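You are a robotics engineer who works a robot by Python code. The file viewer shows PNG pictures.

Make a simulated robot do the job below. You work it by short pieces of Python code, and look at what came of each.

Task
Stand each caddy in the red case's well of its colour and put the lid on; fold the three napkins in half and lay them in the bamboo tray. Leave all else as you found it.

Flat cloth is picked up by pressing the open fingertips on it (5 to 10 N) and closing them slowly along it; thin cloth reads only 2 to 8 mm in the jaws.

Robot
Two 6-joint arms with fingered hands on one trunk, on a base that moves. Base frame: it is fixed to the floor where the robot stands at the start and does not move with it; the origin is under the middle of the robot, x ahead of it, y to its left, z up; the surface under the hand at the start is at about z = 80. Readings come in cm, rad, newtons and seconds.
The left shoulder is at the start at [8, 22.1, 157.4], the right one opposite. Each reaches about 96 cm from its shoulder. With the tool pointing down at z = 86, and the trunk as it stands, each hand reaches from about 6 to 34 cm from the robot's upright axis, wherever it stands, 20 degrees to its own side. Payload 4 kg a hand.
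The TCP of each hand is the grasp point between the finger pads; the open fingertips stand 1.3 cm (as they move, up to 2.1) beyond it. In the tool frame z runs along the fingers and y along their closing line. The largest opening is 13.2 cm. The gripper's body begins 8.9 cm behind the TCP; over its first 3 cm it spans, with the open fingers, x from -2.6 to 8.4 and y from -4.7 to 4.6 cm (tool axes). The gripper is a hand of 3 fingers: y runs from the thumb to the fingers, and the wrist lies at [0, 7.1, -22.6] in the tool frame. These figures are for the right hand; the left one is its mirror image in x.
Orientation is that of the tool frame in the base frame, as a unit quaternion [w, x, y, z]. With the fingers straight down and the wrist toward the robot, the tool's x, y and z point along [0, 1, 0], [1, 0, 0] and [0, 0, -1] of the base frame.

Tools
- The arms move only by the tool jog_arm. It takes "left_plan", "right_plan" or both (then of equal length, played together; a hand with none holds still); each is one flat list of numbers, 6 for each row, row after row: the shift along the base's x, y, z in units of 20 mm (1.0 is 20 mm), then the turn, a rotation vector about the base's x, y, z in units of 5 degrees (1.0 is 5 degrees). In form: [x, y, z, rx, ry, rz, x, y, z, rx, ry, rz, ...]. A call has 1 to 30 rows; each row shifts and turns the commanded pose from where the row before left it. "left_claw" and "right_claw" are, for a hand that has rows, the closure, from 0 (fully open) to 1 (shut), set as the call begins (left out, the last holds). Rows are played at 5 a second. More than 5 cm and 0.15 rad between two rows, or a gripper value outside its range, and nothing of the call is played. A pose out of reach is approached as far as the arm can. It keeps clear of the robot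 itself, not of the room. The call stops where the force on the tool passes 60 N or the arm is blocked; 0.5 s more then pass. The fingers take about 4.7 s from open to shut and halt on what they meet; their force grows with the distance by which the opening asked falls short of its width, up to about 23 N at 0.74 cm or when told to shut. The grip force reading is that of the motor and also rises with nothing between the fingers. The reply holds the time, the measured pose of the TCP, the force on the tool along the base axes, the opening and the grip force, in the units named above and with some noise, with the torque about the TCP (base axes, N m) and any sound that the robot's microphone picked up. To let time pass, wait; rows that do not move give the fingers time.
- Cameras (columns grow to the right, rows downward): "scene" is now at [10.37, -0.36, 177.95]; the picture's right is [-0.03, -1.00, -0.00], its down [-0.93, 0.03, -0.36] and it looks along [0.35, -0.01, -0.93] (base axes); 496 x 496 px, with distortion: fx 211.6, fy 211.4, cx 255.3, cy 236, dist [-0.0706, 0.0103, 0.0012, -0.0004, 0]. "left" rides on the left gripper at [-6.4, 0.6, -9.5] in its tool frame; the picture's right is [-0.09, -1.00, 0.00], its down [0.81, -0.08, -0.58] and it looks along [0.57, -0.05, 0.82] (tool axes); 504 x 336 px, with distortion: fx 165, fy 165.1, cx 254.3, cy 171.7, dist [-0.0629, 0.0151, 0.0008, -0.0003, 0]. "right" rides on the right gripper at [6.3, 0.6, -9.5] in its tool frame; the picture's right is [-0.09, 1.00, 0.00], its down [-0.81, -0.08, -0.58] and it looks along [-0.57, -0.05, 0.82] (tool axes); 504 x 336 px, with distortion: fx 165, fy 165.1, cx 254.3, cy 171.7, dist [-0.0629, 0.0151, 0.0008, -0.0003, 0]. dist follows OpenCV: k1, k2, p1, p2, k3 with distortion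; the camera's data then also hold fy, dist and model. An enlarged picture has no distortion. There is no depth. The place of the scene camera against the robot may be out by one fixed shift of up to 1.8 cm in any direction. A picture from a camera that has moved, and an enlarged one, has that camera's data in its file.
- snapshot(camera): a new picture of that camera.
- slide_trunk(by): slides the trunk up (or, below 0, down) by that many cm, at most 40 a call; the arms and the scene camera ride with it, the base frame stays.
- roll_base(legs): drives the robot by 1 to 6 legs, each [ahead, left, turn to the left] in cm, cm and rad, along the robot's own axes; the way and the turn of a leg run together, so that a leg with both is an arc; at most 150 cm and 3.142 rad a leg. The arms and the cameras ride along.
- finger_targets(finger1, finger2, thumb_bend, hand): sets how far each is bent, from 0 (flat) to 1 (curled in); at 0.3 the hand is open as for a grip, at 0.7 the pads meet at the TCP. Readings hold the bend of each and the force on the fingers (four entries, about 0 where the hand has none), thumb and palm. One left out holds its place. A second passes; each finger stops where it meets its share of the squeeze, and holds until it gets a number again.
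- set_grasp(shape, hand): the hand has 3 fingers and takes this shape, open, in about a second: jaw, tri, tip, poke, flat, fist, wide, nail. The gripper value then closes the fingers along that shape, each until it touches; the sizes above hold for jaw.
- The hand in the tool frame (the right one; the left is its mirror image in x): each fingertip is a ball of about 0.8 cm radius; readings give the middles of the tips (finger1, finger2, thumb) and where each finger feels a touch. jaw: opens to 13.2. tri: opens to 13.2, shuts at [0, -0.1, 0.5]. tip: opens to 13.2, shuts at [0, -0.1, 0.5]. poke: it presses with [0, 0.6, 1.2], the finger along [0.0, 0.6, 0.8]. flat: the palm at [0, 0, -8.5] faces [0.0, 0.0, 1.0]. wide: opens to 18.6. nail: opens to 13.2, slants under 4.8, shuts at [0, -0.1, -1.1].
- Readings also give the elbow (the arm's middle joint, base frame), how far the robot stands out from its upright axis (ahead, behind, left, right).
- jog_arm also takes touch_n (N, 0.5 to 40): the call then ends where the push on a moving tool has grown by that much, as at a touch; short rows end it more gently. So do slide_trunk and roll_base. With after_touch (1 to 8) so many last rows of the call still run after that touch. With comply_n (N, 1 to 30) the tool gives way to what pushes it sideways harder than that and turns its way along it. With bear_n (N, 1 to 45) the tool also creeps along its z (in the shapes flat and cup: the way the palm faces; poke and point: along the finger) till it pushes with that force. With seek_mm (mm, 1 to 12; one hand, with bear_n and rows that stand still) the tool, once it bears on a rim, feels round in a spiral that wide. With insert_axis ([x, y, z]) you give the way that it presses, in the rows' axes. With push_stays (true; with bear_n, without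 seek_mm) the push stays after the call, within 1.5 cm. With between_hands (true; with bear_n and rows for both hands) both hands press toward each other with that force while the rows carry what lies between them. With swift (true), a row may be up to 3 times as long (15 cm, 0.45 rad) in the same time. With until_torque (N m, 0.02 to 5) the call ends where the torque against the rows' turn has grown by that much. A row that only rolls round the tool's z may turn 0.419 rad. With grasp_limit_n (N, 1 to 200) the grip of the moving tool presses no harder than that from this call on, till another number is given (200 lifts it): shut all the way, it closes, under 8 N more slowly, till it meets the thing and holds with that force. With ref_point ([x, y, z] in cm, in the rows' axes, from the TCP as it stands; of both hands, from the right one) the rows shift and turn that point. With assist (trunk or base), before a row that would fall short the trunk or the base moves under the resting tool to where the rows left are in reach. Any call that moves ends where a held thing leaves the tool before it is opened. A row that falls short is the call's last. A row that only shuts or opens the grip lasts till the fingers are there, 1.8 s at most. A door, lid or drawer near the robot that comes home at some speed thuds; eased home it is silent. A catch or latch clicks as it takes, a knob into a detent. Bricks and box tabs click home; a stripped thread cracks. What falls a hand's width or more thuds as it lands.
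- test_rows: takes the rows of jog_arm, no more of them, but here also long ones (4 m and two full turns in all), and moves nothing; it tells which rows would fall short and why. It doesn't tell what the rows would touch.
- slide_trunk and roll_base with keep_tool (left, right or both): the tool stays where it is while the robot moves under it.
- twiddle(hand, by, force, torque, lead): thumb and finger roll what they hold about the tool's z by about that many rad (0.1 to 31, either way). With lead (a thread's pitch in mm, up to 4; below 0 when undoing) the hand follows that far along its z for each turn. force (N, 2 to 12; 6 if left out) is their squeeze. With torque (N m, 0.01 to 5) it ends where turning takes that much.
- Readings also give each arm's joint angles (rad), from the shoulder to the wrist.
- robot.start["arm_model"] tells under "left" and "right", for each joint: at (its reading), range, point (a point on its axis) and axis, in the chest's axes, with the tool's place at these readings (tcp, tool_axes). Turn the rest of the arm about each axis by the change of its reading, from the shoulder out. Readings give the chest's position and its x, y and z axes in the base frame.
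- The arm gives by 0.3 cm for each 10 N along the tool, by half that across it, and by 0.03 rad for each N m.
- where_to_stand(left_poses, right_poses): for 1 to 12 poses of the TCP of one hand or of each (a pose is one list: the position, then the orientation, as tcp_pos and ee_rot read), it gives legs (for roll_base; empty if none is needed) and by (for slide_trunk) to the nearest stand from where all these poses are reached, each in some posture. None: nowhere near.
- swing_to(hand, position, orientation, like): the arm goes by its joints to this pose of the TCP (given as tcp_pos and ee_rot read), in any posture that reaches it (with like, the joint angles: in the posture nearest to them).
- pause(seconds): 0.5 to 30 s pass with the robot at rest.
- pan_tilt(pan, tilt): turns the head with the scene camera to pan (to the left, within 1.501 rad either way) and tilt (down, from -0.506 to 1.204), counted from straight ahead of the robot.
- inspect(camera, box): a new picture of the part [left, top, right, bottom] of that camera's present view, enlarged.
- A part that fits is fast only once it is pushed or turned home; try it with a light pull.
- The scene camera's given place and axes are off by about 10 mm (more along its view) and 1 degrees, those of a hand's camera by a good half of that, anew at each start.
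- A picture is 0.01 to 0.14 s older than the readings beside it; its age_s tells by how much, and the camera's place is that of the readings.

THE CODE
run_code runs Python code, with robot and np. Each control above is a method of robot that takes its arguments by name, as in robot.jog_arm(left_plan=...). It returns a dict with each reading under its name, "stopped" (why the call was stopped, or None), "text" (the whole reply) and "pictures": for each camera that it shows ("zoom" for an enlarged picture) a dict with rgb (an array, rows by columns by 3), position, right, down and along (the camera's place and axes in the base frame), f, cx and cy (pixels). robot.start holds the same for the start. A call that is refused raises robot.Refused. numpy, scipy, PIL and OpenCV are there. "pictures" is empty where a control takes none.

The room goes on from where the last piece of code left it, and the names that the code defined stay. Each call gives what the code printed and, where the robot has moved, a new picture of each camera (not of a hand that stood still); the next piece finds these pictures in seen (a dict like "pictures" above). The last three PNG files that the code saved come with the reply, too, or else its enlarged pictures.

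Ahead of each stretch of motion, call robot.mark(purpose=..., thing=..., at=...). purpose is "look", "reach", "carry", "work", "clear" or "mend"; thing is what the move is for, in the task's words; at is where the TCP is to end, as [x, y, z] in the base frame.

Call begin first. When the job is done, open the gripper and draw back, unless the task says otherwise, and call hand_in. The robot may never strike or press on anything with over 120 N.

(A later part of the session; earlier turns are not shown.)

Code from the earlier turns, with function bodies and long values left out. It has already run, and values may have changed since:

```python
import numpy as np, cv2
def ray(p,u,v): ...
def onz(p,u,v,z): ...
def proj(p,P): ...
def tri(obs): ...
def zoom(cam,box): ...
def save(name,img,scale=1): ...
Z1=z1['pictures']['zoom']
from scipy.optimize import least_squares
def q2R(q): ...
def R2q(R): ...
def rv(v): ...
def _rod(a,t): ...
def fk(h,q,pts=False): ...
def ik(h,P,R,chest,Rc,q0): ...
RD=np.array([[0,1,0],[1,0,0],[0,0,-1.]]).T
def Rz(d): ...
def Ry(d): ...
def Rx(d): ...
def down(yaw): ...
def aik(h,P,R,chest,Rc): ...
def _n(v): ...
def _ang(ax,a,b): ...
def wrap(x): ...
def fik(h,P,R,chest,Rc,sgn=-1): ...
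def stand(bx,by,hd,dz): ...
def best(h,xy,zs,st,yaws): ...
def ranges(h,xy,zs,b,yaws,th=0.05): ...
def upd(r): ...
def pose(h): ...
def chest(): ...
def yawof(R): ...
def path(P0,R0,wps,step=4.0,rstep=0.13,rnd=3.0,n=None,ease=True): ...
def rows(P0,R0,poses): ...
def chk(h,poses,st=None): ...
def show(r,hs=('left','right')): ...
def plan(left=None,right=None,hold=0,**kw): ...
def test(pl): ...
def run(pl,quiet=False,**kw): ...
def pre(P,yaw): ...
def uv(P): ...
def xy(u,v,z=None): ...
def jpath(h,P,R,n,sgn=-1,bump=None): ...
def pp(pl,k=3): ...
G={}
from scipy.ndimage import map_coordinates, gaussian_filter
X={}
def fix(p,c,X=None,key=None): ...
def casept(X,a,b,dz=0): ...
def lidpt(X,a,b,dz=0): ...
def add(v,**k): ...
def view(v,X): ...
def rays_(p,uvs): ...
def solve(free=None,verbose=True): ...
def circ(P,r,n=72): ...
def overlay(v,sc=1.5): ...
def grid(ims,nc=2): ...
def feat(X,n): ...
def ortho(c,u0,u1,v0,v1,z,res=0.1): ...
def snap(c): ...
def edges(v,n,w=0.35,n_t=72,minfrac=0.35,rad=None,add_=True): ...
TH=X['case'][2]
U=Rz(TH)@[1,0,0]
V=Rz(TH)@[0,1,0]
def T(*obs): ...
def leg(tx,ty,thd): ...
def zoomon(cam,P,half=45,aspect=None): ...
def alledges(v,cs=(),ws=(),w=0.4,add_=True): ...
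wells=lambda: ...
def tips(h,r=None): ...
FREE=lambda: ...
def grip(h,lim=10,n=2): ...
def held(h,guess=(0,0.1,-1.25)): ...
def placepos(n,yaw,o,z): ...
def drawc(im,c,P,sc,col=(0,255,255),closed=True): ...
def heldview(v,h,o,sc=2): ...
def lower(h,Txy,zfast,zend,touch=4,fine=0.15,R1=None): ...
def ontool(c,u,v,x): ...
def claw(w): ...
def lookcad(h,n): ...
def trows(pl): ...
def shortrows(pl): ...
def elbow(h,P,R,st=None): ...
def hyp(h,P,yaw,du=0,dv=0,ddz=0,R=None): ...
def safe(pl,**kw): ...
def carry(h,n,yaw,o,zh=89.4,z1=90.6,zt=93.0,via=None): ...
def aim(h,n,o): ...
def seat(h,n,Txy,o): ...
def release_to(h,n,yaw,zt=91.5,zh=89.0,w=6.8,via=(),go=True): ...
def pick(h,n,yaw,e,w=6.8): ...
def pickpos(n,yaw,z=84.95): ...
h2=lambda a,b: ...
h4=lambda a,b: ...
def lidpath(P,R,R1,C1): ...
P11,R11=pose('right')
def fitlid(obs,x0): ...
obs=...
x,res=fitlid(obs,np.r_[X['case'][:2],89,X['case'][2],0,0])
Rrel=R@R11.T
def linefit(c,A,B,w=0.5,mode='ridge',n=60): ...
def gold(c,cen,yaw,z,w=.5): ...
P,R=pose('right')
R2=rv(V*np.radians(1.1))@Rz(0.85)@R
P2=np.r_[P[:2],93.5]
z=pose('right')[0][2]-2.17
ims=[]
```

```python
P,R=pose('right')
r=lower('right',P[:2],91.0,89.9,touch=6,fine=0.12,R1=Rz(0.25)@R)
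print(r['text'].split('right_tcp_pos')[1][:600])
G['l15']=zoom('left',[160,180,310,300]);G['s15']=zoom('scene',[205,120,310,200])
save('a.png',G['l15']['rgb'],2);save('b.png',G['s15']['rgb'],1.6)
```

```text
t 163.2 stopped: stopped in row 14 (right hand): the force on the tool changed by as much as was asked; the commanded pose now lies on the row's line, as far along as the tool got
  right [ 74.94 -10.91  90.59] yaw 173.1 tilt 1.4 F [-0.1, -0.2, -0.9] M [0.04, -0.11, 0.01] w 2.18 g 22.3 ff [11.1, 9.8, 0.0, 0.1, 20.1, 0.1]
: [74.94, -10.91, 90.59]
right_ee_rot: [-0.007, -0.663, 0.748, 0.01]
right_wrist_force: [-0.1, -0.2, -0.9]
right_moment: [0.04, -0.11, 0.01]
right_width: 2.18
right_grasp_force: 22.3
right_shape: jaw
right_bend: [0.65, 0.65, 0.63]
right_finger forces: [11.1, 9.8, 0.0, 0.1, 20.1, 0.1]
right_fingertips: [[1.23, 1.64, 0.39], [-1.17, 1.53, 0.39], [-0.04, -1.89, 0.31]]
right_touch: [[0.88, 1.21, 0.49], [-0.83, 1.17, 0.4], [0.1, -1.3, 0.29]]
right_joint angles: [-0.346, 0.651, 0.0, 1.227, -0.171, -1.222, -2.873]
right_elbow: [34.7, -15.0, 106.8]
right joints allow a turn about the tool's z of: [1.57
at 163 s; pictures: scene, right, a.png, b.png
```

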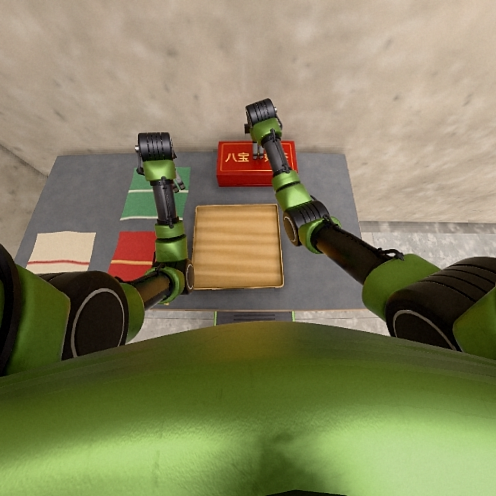

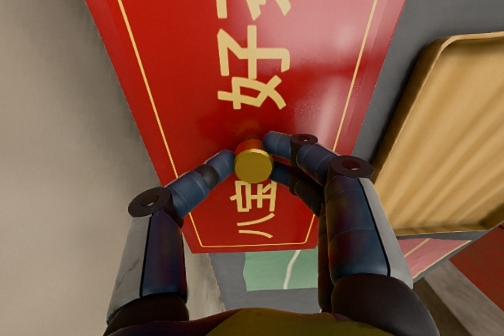

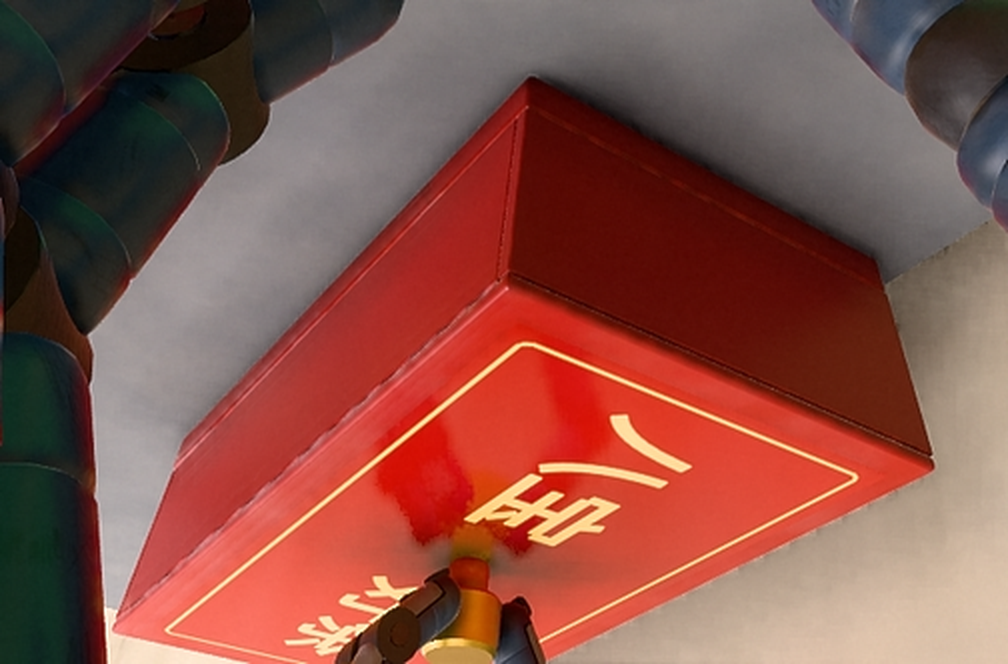

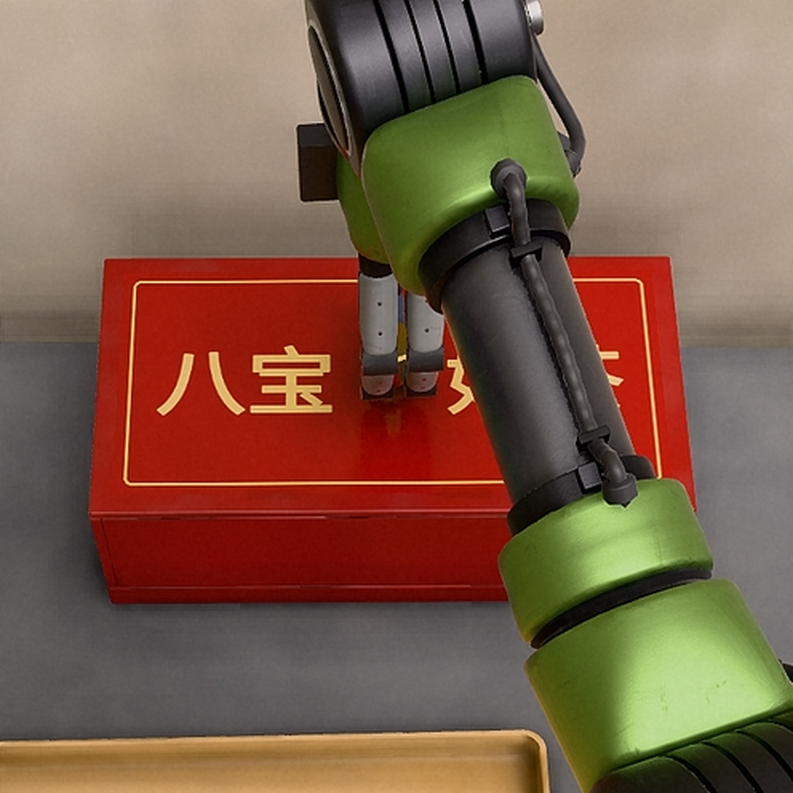

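```python
c=view('r1',X)
for z in (0,10,20): print('platform',z,[uv(onz(c,a,b,z)) for a,b in [(431,124),(448,143),(472,96),(500,160)]])
G['r15']=snap('right');c=view('r15',X)
print('red thing',[uv(onz(c,a,b,0)) for a,b in [(432,262),(480,236),(500,300)]])
G['r15_z']=zoom('right',[370,200,504,336]);G['s15f']=snap('scene')
c=view('l0',X);print('l0',[uv(onz(c,a,b,0)) for a,b in [(425,245),(470,255),(325,270),(345,310)]])
save('a.png',grid([cv2.resize(G['r1']['rgb'][0:280,280:504],None,fx=3,fy=3,interpolation=cv2.INTER_CUBIC),cv2.resize(G['l0']['rgb'][100:336,280:504],None,fx=3,fy=3,interpolation=cv2.INTER_CUBIC)]))
save('b.png',G['r15_z']['rgb'],2)
```

```text
platform 0 [array([-31.97, 111.55]), array([-34.47, 141.64]), array([-58.34, 113.36]), array([-56.97, 200.39])]
platform 10 [array([-27.52, 100.08]), array([-29.81, 127.61]), array([-51.64, 101.74]), array([-50.39, 181.35])]
platform 20 [array([-23.08,  88.62]), array([-25.15, 113.58]), array([-44.95,  90.12]), array([-43.81, 162.3 ])]
red thing [array([-192.43,  242.16]), array([-210.43,  176.39]), array([-477.89,  437.82])]
l0 [array([-207.53,  134.24]), array([-294.92,  136.44]), array([-113.79,  227.05]), array([-273.65,  397.83])]
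at 163 s; pictures: a.png, b.png
```

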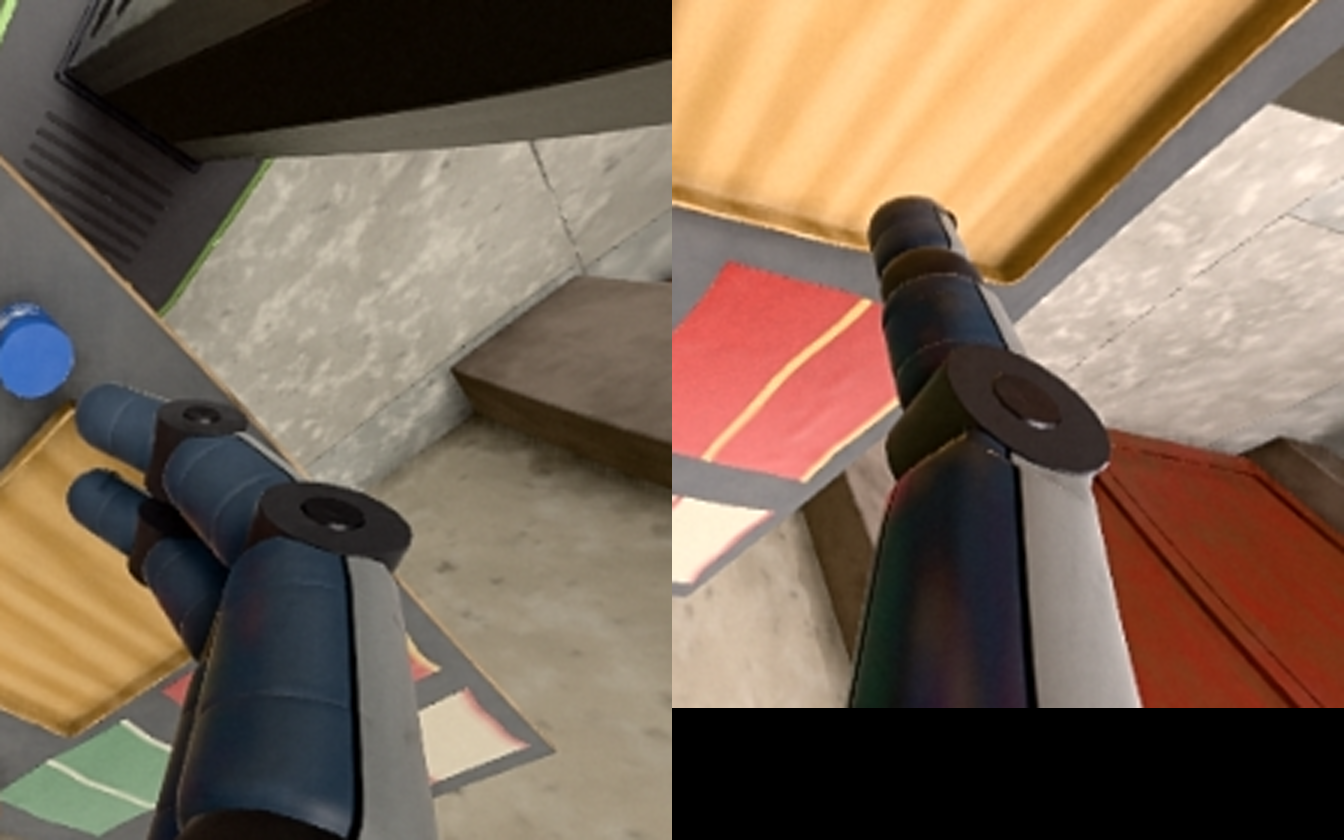

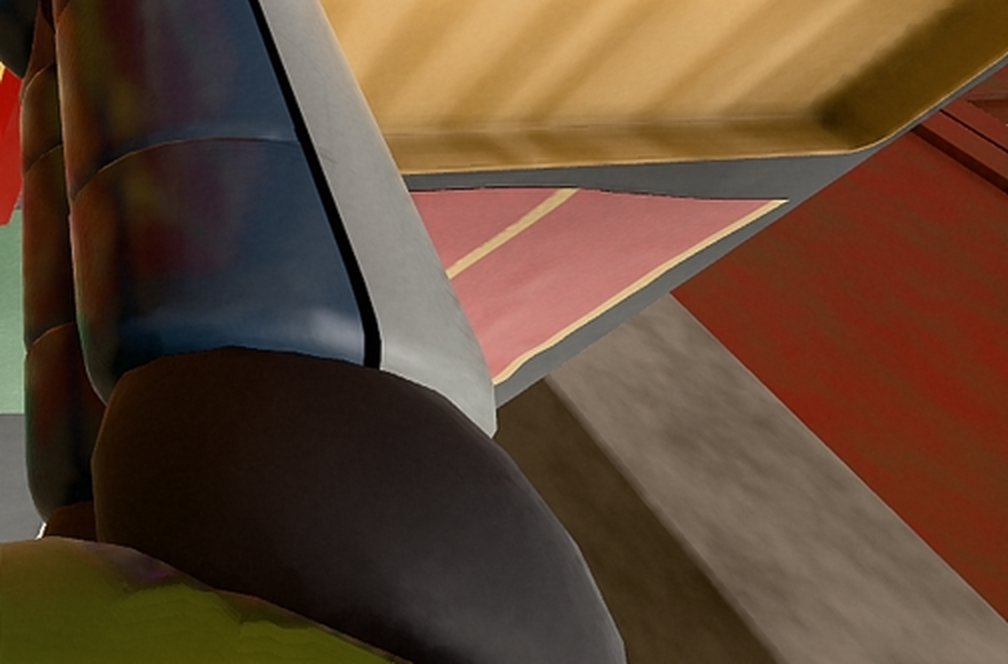

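```python
def topview(c,u0,u1,v0,v1,z,res=0.05,step=5,marks=()):
    im=ortho(c,u0,u1,v0,v1,z,res).copy()
    for u in np.arange(np.ceil(u0/step)*step,u1,step):
        y=int((u1-u)/res);cv2.putText(im,'%d'%u,(2,y+4),0,0.45,(255,255,255),1,cv2.LINE_AA)
        for v in np.arange(np.ceil(v0/step)*step,v1,step):
            x=int((v1-v)/res);cv2.drawMarker(im,(x,y),(0,255,255),cv2.MARKER_CROSS,7,1)
    for v in np.arange(np.ceil(v0/step)*step,v1,step): cv2.putText(im,'%d'%v,(int((v1-v)/res)-8,12),0,0.45,(255,255,255),1,cv2.LINE_AA)
    for m in marks: cv2.circle(im,(int((v1-m[1])/res),int((u1-m[0])/res)),6,(255,0,255),2)
    return im
G['s15_t']=zoom('scene',[180,190,295,305])
save('a.png',topview(view('s1_nap',X),14,82,28,102,80.1,0.07))
save('b.png',grid([topview(view('s15_t',X),20,60,-8,32,82,0.06),topview(view('s1_tray',X),20,60,-8,32,82,0.06)]))
save('c.png',grid([topview(view('l0',X),14,82,28,66,80.1,0.07),topview(view('l1',X),14,82,28,66,80.1,0.07)]))
print('tray rim',T(('s1_tray',*proj(G['s1_tray'],onz(Z1,190,194,82))[0]),('l8',287,49),('r2_case',250,48)))
```

```text
tray rim (array([ 54.89, -14.83,  82.  ]), [0.07, 0.19, 0.17])
at 163 s; pictures: a.png, b.png, c.png
```

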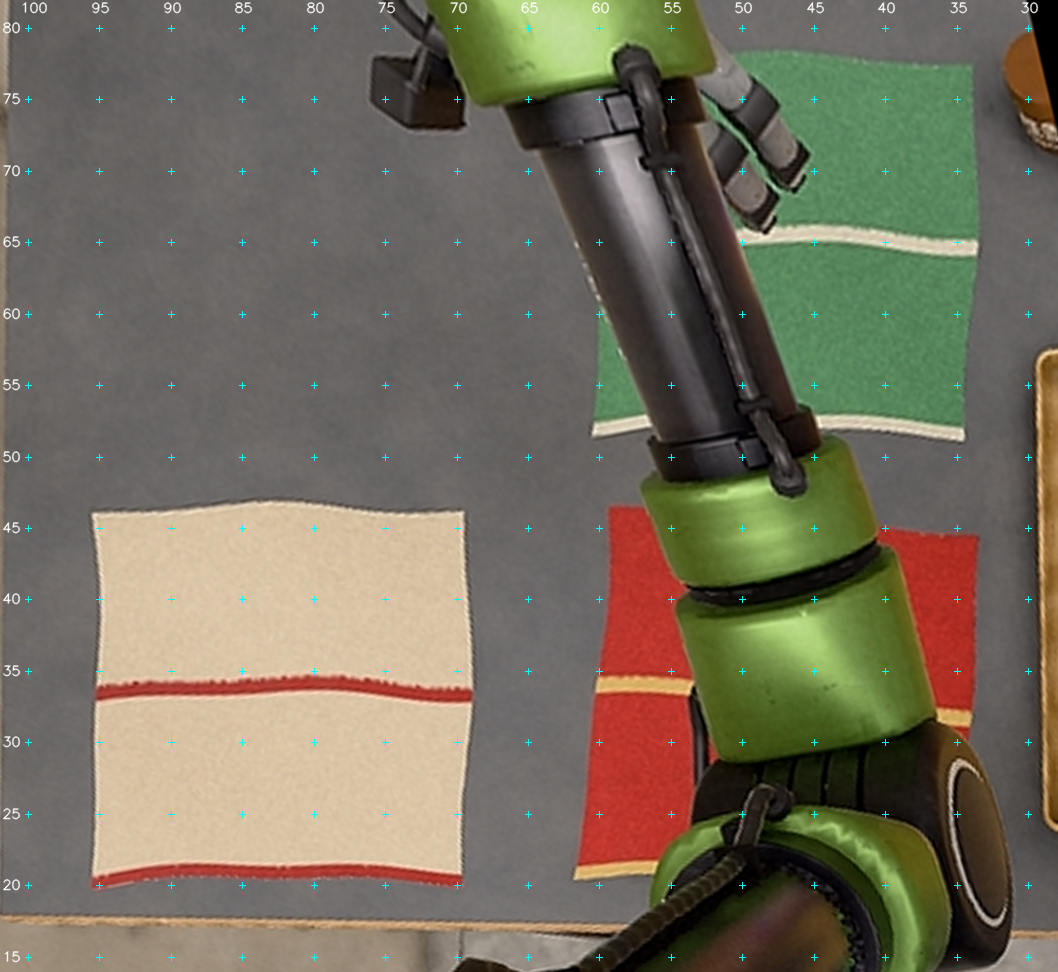

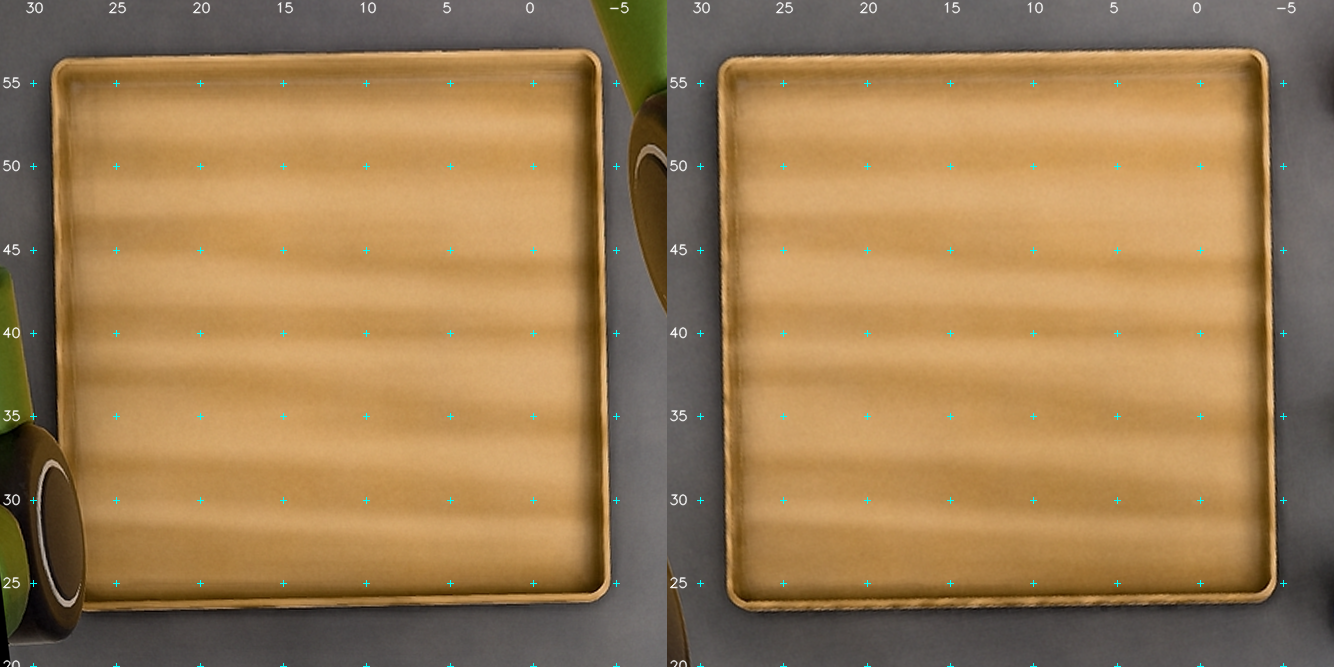

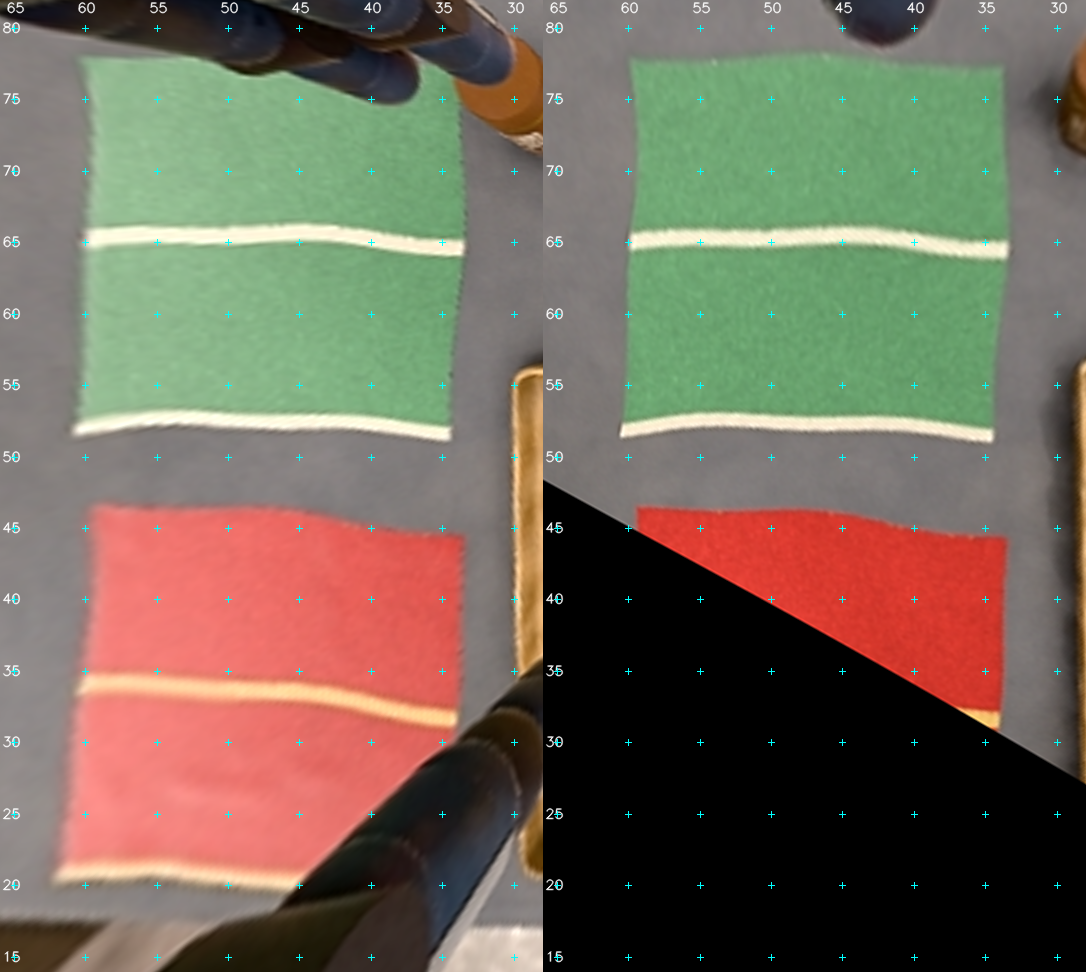

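```python
YN=TH+180
def mg(h,u,v,z,bu,bv,dz,dy=0,tilt=0):
    st=stand(*xy(bu,bv),TH,dz);return round(float(fik(h,xy(u,v,z),rv(V*np.radians(-tilt))@down(YN+dy),*st)[1]),2)
for bu in (-1,-4):
  for dz in (-23,-17,-12):
    o_=[]
    for nm,u,z,t in [('green',64.8,81.2,0),('greenup',64.8,97,0),('red',32.5,81.2,0),('redup',33,97,0),('t54',54,95,0),('t41',41,82,0),('t41t',41,82,25),('t28',28,82,0),('t28t',28,82,25),('t41h',41,95,0)]:
        o_.append(f"{nm} {mg('right',u,-10,z,bu,0,dz,0,t)}/{mg('left',u,10,z,bu,0,dz,0,t)}")
    print(bu,dz,' '.join(o_))
```

```text
-1 -23 green 0.12/0.12 greenup 0.05/0.05 red 0.31/0.31 redup -0.03/-0.03 t54 0.09/0.09 t41 0.28/0.28 t41t 0.42/0.42 t28 0.22/0.22 t28t 0.3/0.3 t41h 0.16/0.17
-1 -17 green 0.16/0.16 greenup 0.08/0.08 red 0.48/0.48 redup 0.08/0.08 t54 0.12/0.12 t41 0.33/0.34 t41t 0.6/0.6 t28 0.39/0.39 t28t 0.49/0.49 t41h 0.22/0.22
-1 -12 green 0.2/0.21 greenup 0.1/0.1 red 0.6/0.6 redup 0.19/0.2 t54 0.15/0.15 t41 0.39/0.39 t41t 0.74/0.75 t28 0.55/0.55 t28t 0.53/0.53 t41h 0.26/0.26
-4 -23 green 0.12/0.12 greenup 0.05/0.05 red 0.36/0.36 redup 0.03/0.04 t54 0.08/0.08 t41 0.24/0.24 t41t 0.47/0.47 t28 0.26/0.26 t28t 0.31/0.31 t41h 0.14/0.14
-4 -17 green 0.16/0.16 greenup 0.07/0.07 red 0.45/0.45 redup 0.14/0.14 t54 0.11/0.11 t41 0.29/0.29 t41t 0.65/0.65 t28 0.43/0.43 t28t 0.5/0.5 t41h 0.19/0.19
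-4 -12 green 0.21/0.21 greenup 0.09/0.09 red 0.52/0.52 redup 0.25/0.25 t54 0.13/0.13 t41 0.34/0.34 t41t 0.81/0.81 t28 0.58/0.59 t28t 0.56/0.57 t41h 0.23/0.23
at 163 s; pictures: none, as the robot has not moved
```

```python
robot.mark(purpose='clear',thing='lid',at=list(pose('right')[0]+[0,0,10]))
r=upd(robot.jog_arm(right_plan=[0]*12,right_claw=claw(5.0)));show(r,['right'])
r=upd(robot.slide_trunk(by=10));show(r)
G['s16']=zoom('scene',[205,130,310,210])
robot.mark(purpose='reach',thing='green napkin',at=list(xy(64.2,37,81.5)))
r=upd(robot.roll_base(legs=[leg(*xy(-2,47),TH)]));show(r);print(r['robot x, y, heading'],uv(np.array(r['robot x, y, heading'][:2])),r['stands out'])
```

```text
t 164.6 stopped: None
  right [ 74.93 -10.86  90.58] yaw 173.1 tilt 1.5 F [-0.2, -0.8, -0.1] M [0.13, -0.08, 0.03] w 4.93 g 0.0 ff [0.0, 0.1, 0.0, 0.0, 0.0, 0.1]
t 166.5 stopped: None
  left [ 65.54  21.27 103.85] yaw -160.0 tilt 0.3 F [0.5, -0.7, -1.7] M [0.15, 0.04, 0.01] w 5.09 g 0.1 ff [0.0, 0.1, 0.0, 0.0, 0.0, 0.0]
  right [ 74.98 -10.91 100.42] yaw 173.1 tilt 1.5 F [-0.4, -0.2, 0.1] M [0.05, -0.09, 0.0] w 4.93 g 0.0 ff [0.0, 0.0, 0.0, 0.0, 0.0, 0.0]
t 169.8 stopped: None
  left [ 67.08  63.23 103.92] yaw -160.0 tilt 0.3 F [0.5, -0.6, -0.4] M [0.11, 0.06, 0.03] w 5.09 g 0.0 ff [0.0, 0.0, 0.0, 0.1, 0.0, 0.0]
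  right [ 76.45  31.03 100.56] yaw 173.0 tilt 1.5 F [0.1, -0.5, 0.0] M [0.09, 0.0, 0.02] w 4.93 g 0.0 ff [0.0, 0.1, 0.0, 0.0, 0.0, 0.0]
[7.56, 46.64, -0.205] [-1.92 47.21] [78.0, 29.0, 36.0, 31.0]
at 170 s; pictures: scene, right, left, 325_zoom.png
```

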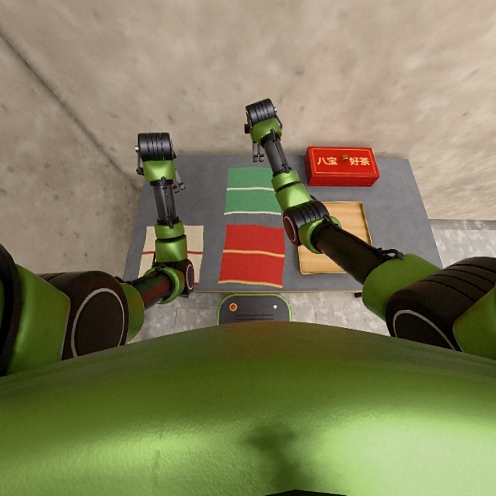

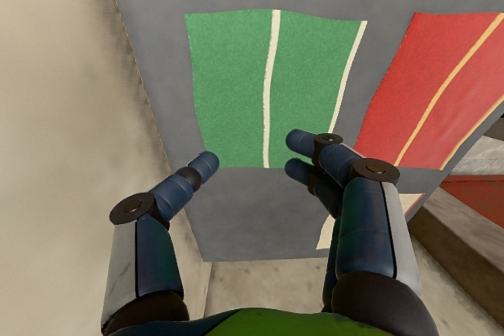

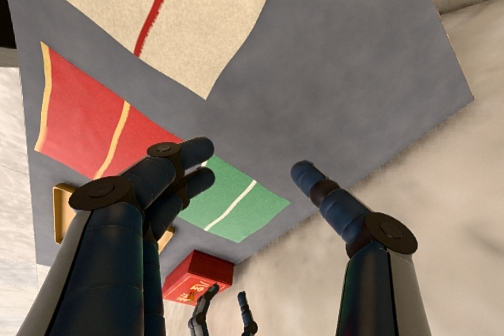

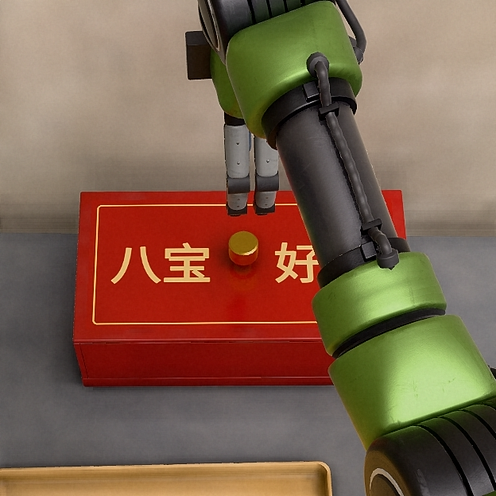

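```python
G['s17']=zoom('scene',[195,160,315,295]);G['r17']=zoom('right',[170,0,400,180]);G['r17e']=zoom('right',[175,5,265,65])
a=topview(view('s17',X),15,82,30,65,80.15,0.065);b=topview(view('r17',X),15,82,30,65,80.15,0.065)
save('a.png',np.hstack([a,b]));save('b.png',G['r17e']['rgb'],2)
def napline(c,u0,u1,vs,z=80.15):
    out=[]
    for v in vs:
        us=np.arange(u0,u1,0.02);q=proj(c,np.array([xy(u,v,z) for u in us]));im=gaussian_filter(c['rgb'].astype(float),(.8,.8,0))
        I=np.stack([map_coordinates(im[...,k],[q[:,1],q[:,0]],order=1,mode='nearest') for k in range(3)],-1)
        g=np.linalg.norm(I[10:]-I[:-10],axis=1);from scipy.signal import find_peaks
        pk,_=find_peaks(g,height=14,distance=18);out.append((v,np.round(us[pk+5],2)))
    return out
for v in ('s17','r17'): print(v,napline(view(v,X),49.5,80,(36.7,57)))
print(napline(view('s17',X),17.5,49,(37.2,57.2)))
```

```text
s17 [(36.7, array([51.42, 52.28, 62.12, 63.66, 72.06, 74.4 ])), (57, array([52.02, 52.88, 64.88, 65.96, 77.84]))]
r17 [(36.7, array([51.32, 52.22, 64.08, 65.1 , 77.26])), (57, array([55.04, 57.24, 64.8 , 65.9 , 75.48]))]
[(37.2, array([18.5 , 19.46, 31.44, 32.42, 44.68])), (57.2, array([20.36, 20.8 , 21.7 , 33.5 , 34.6 , 46.48]))]
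at 170 s; pictures: a.png, b.png
```

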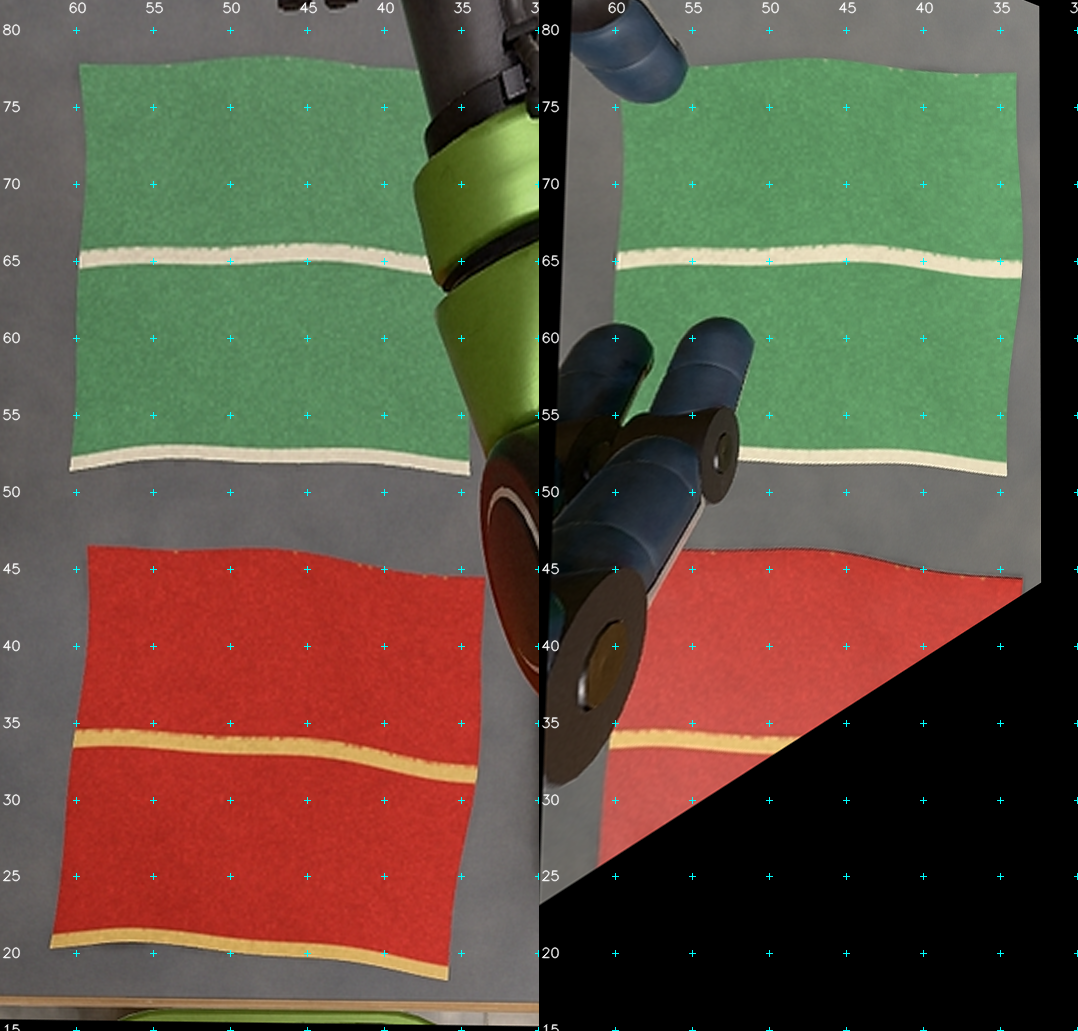

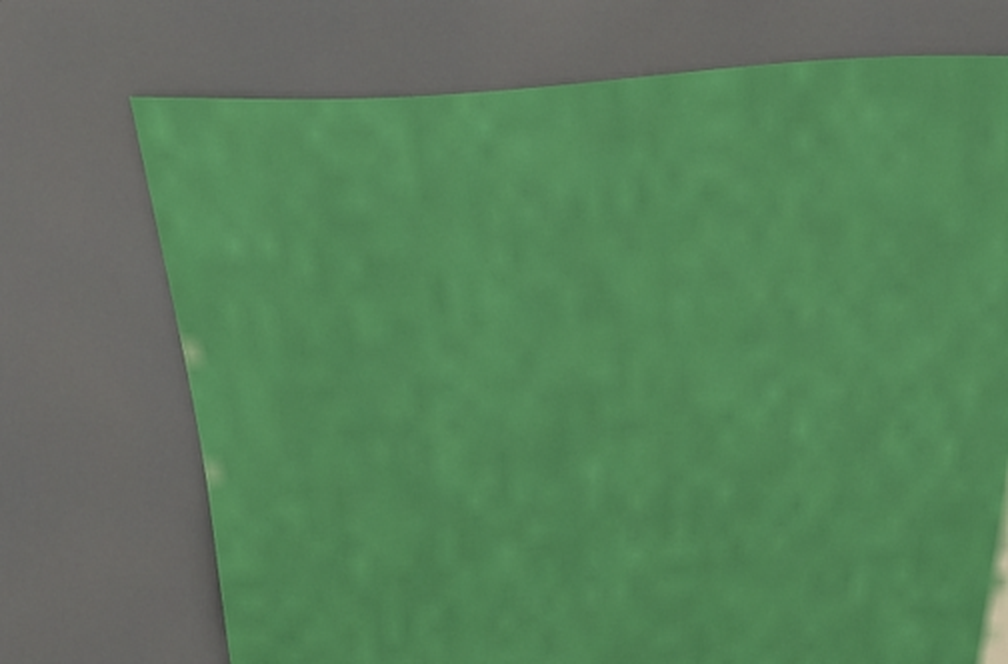

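```python
def napR(dy=0,tilt=0): return rv(V*np.radians(1.0-tilt))@down(YN+dy)
def reach_nap(name,pr,pl_,zh=81.9,gap=5.0,pre=0):
    dy=-np.degrees(np.arctan2(pl_[0]-pr[0],pl_[1]-pr[1]));R1=napR(dy)
    Tr=xy(*pr,zh);Tl=xy(*pl_,zh)
    pl=plan(left=[(Tl+[0,0,3.5],R1),(Tl,None)],right=[(Tr+[0,0,3.5],R1),(Tr,None)],step=3.0,rnd=1.5)
    robot.mark(purpose='reach',thing=name+' napkin',at=list(Tr))
    return safe(pl,left_claw=claw(gap),right_claw=claw(gap))
r=reach_nap('green',(64.3,36.6),(64.9,56.8))
robot.mark(purpose='work',thing='green napkin',at=list(xy(64.3,36.6,81.3)))
r=upd(robot.jog_arm(left_plan=[0]*30,right_plan=[0]*30,bear_n=7));show(r);print(r['text'])
```

```text
plan left 14 min margin 0.13 at 11/14, end 0.15, max joint step 0.13
  plan right 14 min margin 0.13 at 0/14, end 0.21, max joint step 0.06
t 173.4 stopped: None
  left [74.92 42.46 81.88] yaw 166.9 tilt 1.2 F [0.9, -1.3, 0.0] M [0.21, 0.12, 0.04] w 4.95 g 0.1 ff [0.0, 0.0, 0.1, 0.1, 0.0, 0.0]
  right [70.28 22.88 81.91] yaw 166.8 tilt 1.2 F [0.0, -0.8, -0.1] M [0.11, 0.0, 0.03] w 4.93 g 0.1 ff [0.0, 0.0, 0.0, 0.0, 0.1, 0.0]
t 175.1 stopped: None
  left [75.   42.46 81.47] yaw 166.9 tilt 0.6 F [-0.6, 0.0, 8.3] M [0.19, -0.17, 0.07] w 4.86 g 0.0 ff [0.0, 0.1, 0.1, 0.0, 8.0, 0.0]
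  right [70.37 22.97 81.42] yaw 166.8 tilt 0.7 F [-1.7, -1.1, 8.0] M [-0.03, -0.22, -0.01] w 4.9 g 0.0 ff [0.1, 0.0, 0.0, 0.0, 0.0, 0.0]
clock: 175.1
left_tcp_pos: [75.0, 42.46, 81.47]
left_ee_rot: [-0.004, -0.622, 0.783, 0.004]
left_wrist_force: [-0.6, 0.0, 8.3]
left_mean force: [0.27, -0.35, 4.71]
left_moment: [0.19, -0.17, 0.07]
left_width: 4.86
left_grasp_force: 0.0
left_shape: jaw
left_bend: [0.55, 0.55, 0.56]
left_finger forces: [0.0, 0.1, 0.1, 0.0, 8.0, 0.0]
left_fingertips: [[-1.22, 3.34, 0.54], [1.15, 3.31, 0.53], [-0.03, -3.31, 0.37]]
left_touch: [-, -, [-0.13, -3.61, 1.42]]
left_joint angles: [-0.229, 0.464, 0.0, 0.972, -0.185, -0.766, -2.85]
left_elbow: [37.9, 58.0, 112.5]
right_tcp_pos: [70.37, 22.97, 81.42]
right_ee_rot: [-0.003, -0.621, 0.784, 0.005]
right_wrist_force: [-1.7, -1.1, 8.0]
right_mean force: [-0.69, -0.71, 5.09]
right_moment: [-0.03, -0.22, -0.01]
right_width: 4.9
right_grasp_force: 0.0
right_shape: jaw
right_bend: [0.55, 0.55, 0.55]
right_finger forces: [0.1, 0.0, 0.0, 0.0, 0.0, 0.0]
right_fingertips: [[1.28, 3.32, 0.46], [-1.22, 3.22, 0.46], [0.01, -3.24, 0.4]]
right_joint angles: [-0.229, 0.442, 0.0, 1.005, -0.227, -0.787, -2.78]
right_elbow: [30.1, 23.7, 112.1]
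left joints allow a turn about the tool's z of: [0.0, -1.047]
right joints allow a turn about the tool's z of: [1.222, 0.0]
trunk travel left (down, up): [-69.6, 14.4]
robot x, y, heading: [7.56, 46.64, -0.205]
stands out: [74.0, 29.0, 31.0, 31.0]
chest position: [7.45, 46.45, 144.37]
chest axes: [[0.9793, -0.2025, -0.001], [0.2025, 0.9793, 0.0], [0.001, -0.0002, 1.0]]
head pan, tilt: [-0.028, 1.204]
at 175 s; pictures: scene, right, left
```

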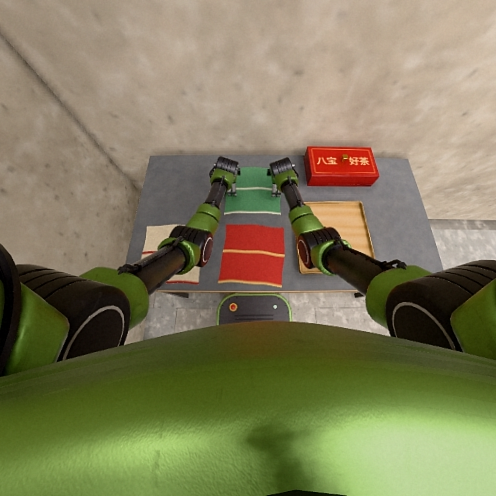

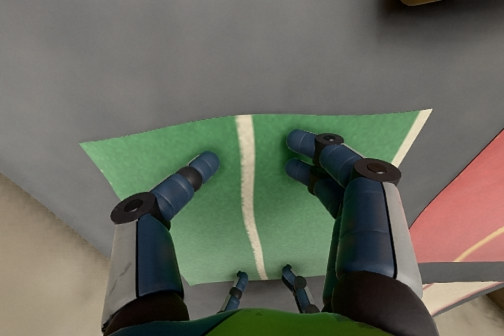

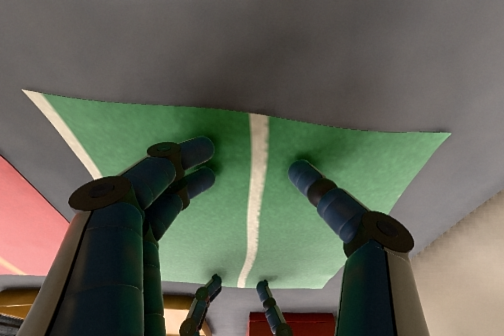

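```python
M0={'left':np.array([0.21,0.12,0.04]),'right':np.array([0.11,0.0,0.03])};F0={'left':np.array([0.9,-1.3,0]),'right':np.array([0,-0.8,-0.1])}
def cop(r):
    for h in ('left','right'):
        M=np.array(r[h+'_moment'])-M0[h];F=np.array(r[h+'_wrist_force'])-F0[h]
        print('  ',h,'Fz %.1f'%F[2],'centre of push u %.1f v %.1f'%(-(M@V)/max(F[2],.5)*100,(M@U)/max(F[2],.5)*100),r.get(h+'_touch'))
cop(r)
row=[0,0,0]+list(V*(-0.5)/5)
r=upd(robot.jog_arm(left_plan=row*4+[0]*12,right_plan=row*4+[0]*12,bear_n=7));show(r);cop(r)
```

```text
left Fz 8.3 centre of push u 3.5 v 0.5 [None, None, [-0.13, -3.61, 1.42]]
   right Fz 8.1 centre of push u 3.0 v -1.2 None
t 176.5 stopped: None
  left [74.93 42.48 81.5 ] yaw 166.8 tilt 0.7 F [-0.4, -0.2, 7.1] M [0.32, 0.3, 0.0] w 5.0 g 0.0 ff [0.0, 0.0, 0.0, 0.0, 0.0, 0.1]
  right [70.36 22.99 81.47] yaw 166.9 tilt 0.8 F [-1.7, -0.6, 7.2] M [0.01, 0.25, 0.02] w 5.02 g 0.0 ff [0.0, 0.0, 0.0, 0.1, 0.0, 0.1]
   left Fz 7.1 centre of push u -2.8 v 1.0 None
   right Fz 7.3 centre of push u -3.1 v -2.0 None
at 176 s; pictures: scene
```

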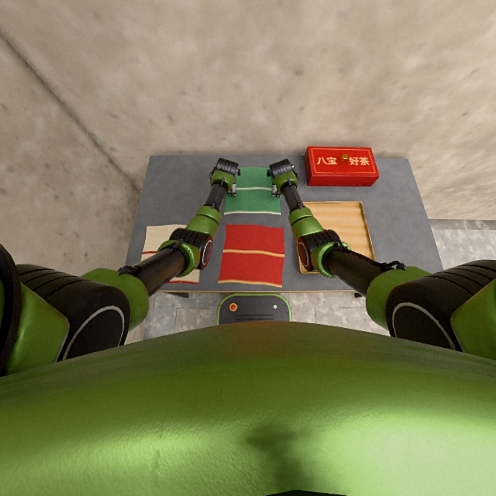

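```python
row=[0,0,0]+list(V*(0.5)/5)
r=upd(robot.jog_arm(left_plan=row*2+[0]*12,right_plan=row*2+[0]*12,bear_n=8));show(r);cop(r)
for h in ('left','right'): z=pose(h)[1][:,2];print(h,'lean u %.2f v %.2f'%(np.degrees(z@U),np.degrees(z@V)))
```

```text
t 177.9 stopped: None
  left [74.97 42.46 81.5 ] yaw 166.7 tilt 0.2 F [-0.3, 0.6, 8.6] M [0.23, 0.38, -0.05] w 4.93 g 0.0 ff [0.0, 0.0, 0.0, 0.1, 0.1, 0.0]
  right [70.35 22.99 81.47] yaw 167.0 tilt 0.0 F [-1.6, -1.6, 7.0] M [0.03, 0.24, 0.06] w 4.99 g 0.1 ff [0.0, 0.1, 0.1, 0.1, 0.1, 0.0]
   left Fz 8.6 centre of push u -3.0 v -0.4 None
   right Fz 7.1 centre of push u -3.1 v -1.8 None
left lean u -0.18 v 0.15
right lean u 0.00 v 0.00
at 178 s; pictures: scene
```

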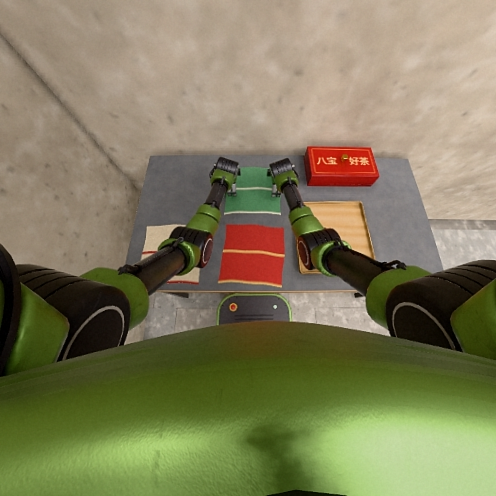

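```python
row=[0,0,0]+list(V*(0.45)/5)
r=upd(robot.jog_arm(left_plan=row+[0]*6*14,right_plan=row+[0]*6*14,left_claw=1.0,right_claw=1.0,bear_n=7,grasp_limit_n=7.5));show(r);cop(r)
print(r['left_fingertips'],r['right_fingertips'])
G['r18']=zoom('right',[130,70,390,300]);G['l18']=zoom('left',[130,70,390,300]);G['s18']=zoom('scene',[210,150,300,230])
```

```text
t 180.7 stopped: stopped in row 12 (right hand): the held thing left the tool; the commanded pose is now the measured one
  left [75.24 42.4  81.49] yaw 166.7 tilt 0.2 F [-0.1, -0.8, 0.0] M [0.18, 0.02, 0.03] w 2.02 g 0.0 ff [0.0, 0.0, 0.1, 0.0, 0.0, 0.1]
  right [70.36 23.   81.43] yaw 166.9 tilt 1.1 F [-2.1, -0.2, 4.3] M [-0.02, -0.05, 0.02] w 2.05 g 0.0 ff [0.1, 0.1, 0.0, 0.0, 0.0, 0.0]
   left Fz 0.0 centre of push u 20.8 v -1.9 None
   right Fz 4.4 centre of push u 1.7 v -2.7 None
[[-1.19, 3.09, 0.5], [1.26, 2.92, 0.55], [0.02, -0.6, 0.34]] [[1.15, 3.24, 0.54], [-1.21, 0.9, 0.44], [0.0, -1.64, 0.37]]
at 182 s; pictures: scene, right, left, 340_zoom.png, 341_zoom.png, 342_zoom.png
```

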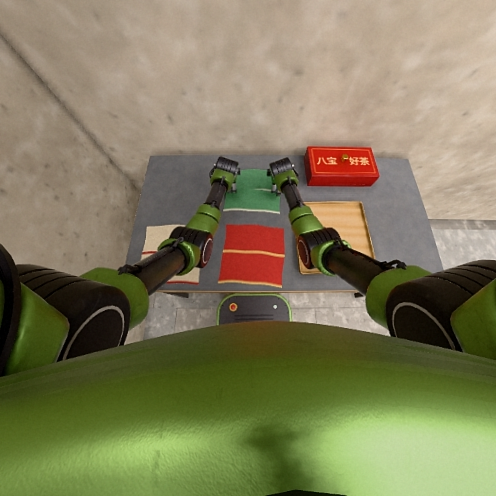

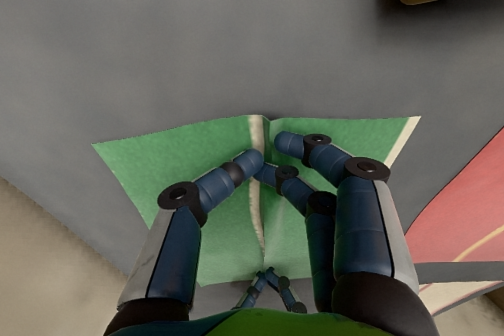

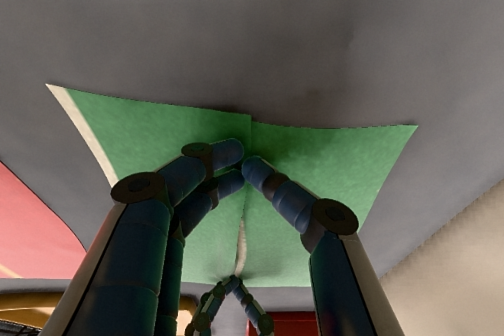

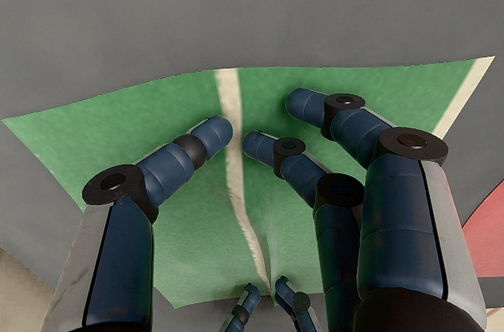

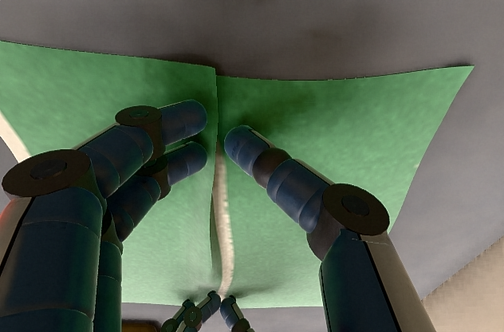

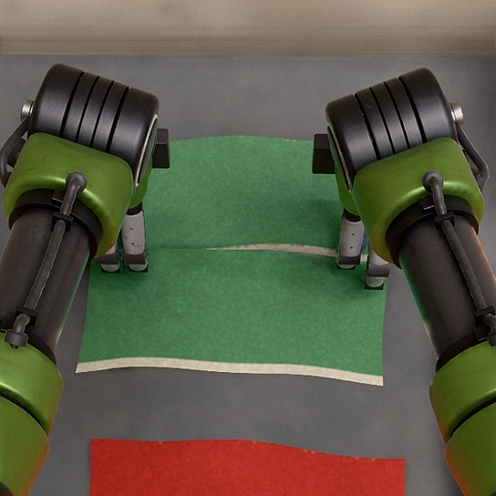

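```python
r=upd(robot.pause(seconds=0.5));show(r);cop(r)
print(r['left_fingertips'],r['right_fingertips'])
G['r19']=zoom('right',[190,90,340,210]);G['l19']=zoom('left',[180,90,330,210]);G['s19']=zoom('scene',[220,160,290,220])
save('a.png',grid([G['r19']['rgb'],G['l19']['rgb']],1),1.5);save('b.png',G['s19']['rgb'],1.7)
```

```text
t 184.9 stopped: None
  left [75.24 42.42 81.63] yaw 166.7 tilt 0.2 F [-1.5, -0.9, 2.1] M [0.16, -0.02, 0.02] w 0.0 g 8.1 ff [0.1, 0.0, 0.1, 0.0, 0.0, 0.1]
  right [70.29 23.04 81.5 ] yaw 166.9 tilt 1.0 F [-3.0, 0.9, 5.2] M [0.06, 0.09, 0.03] w 0.0 g 7.3 ff [0.0, 0.1, 0.0, 0.0, 0.0, 0.0]
   left Fz 2.1 centre of push u 7.0 v -1.0 None
   right Fz 5.3 centre of push u -1.5 v -1.3 None
[[-1.14, 0.44, 0.57], [1.18, 0.44, 0.7], [0.01, -0.19, 0.41]] [[1.19, 1.2, 0.46], [-1.14, 0.5, 0.66], [-0.03, -0.16, 0.34]]
at 187 s; pictures: scene, right, a.png, b.png
```

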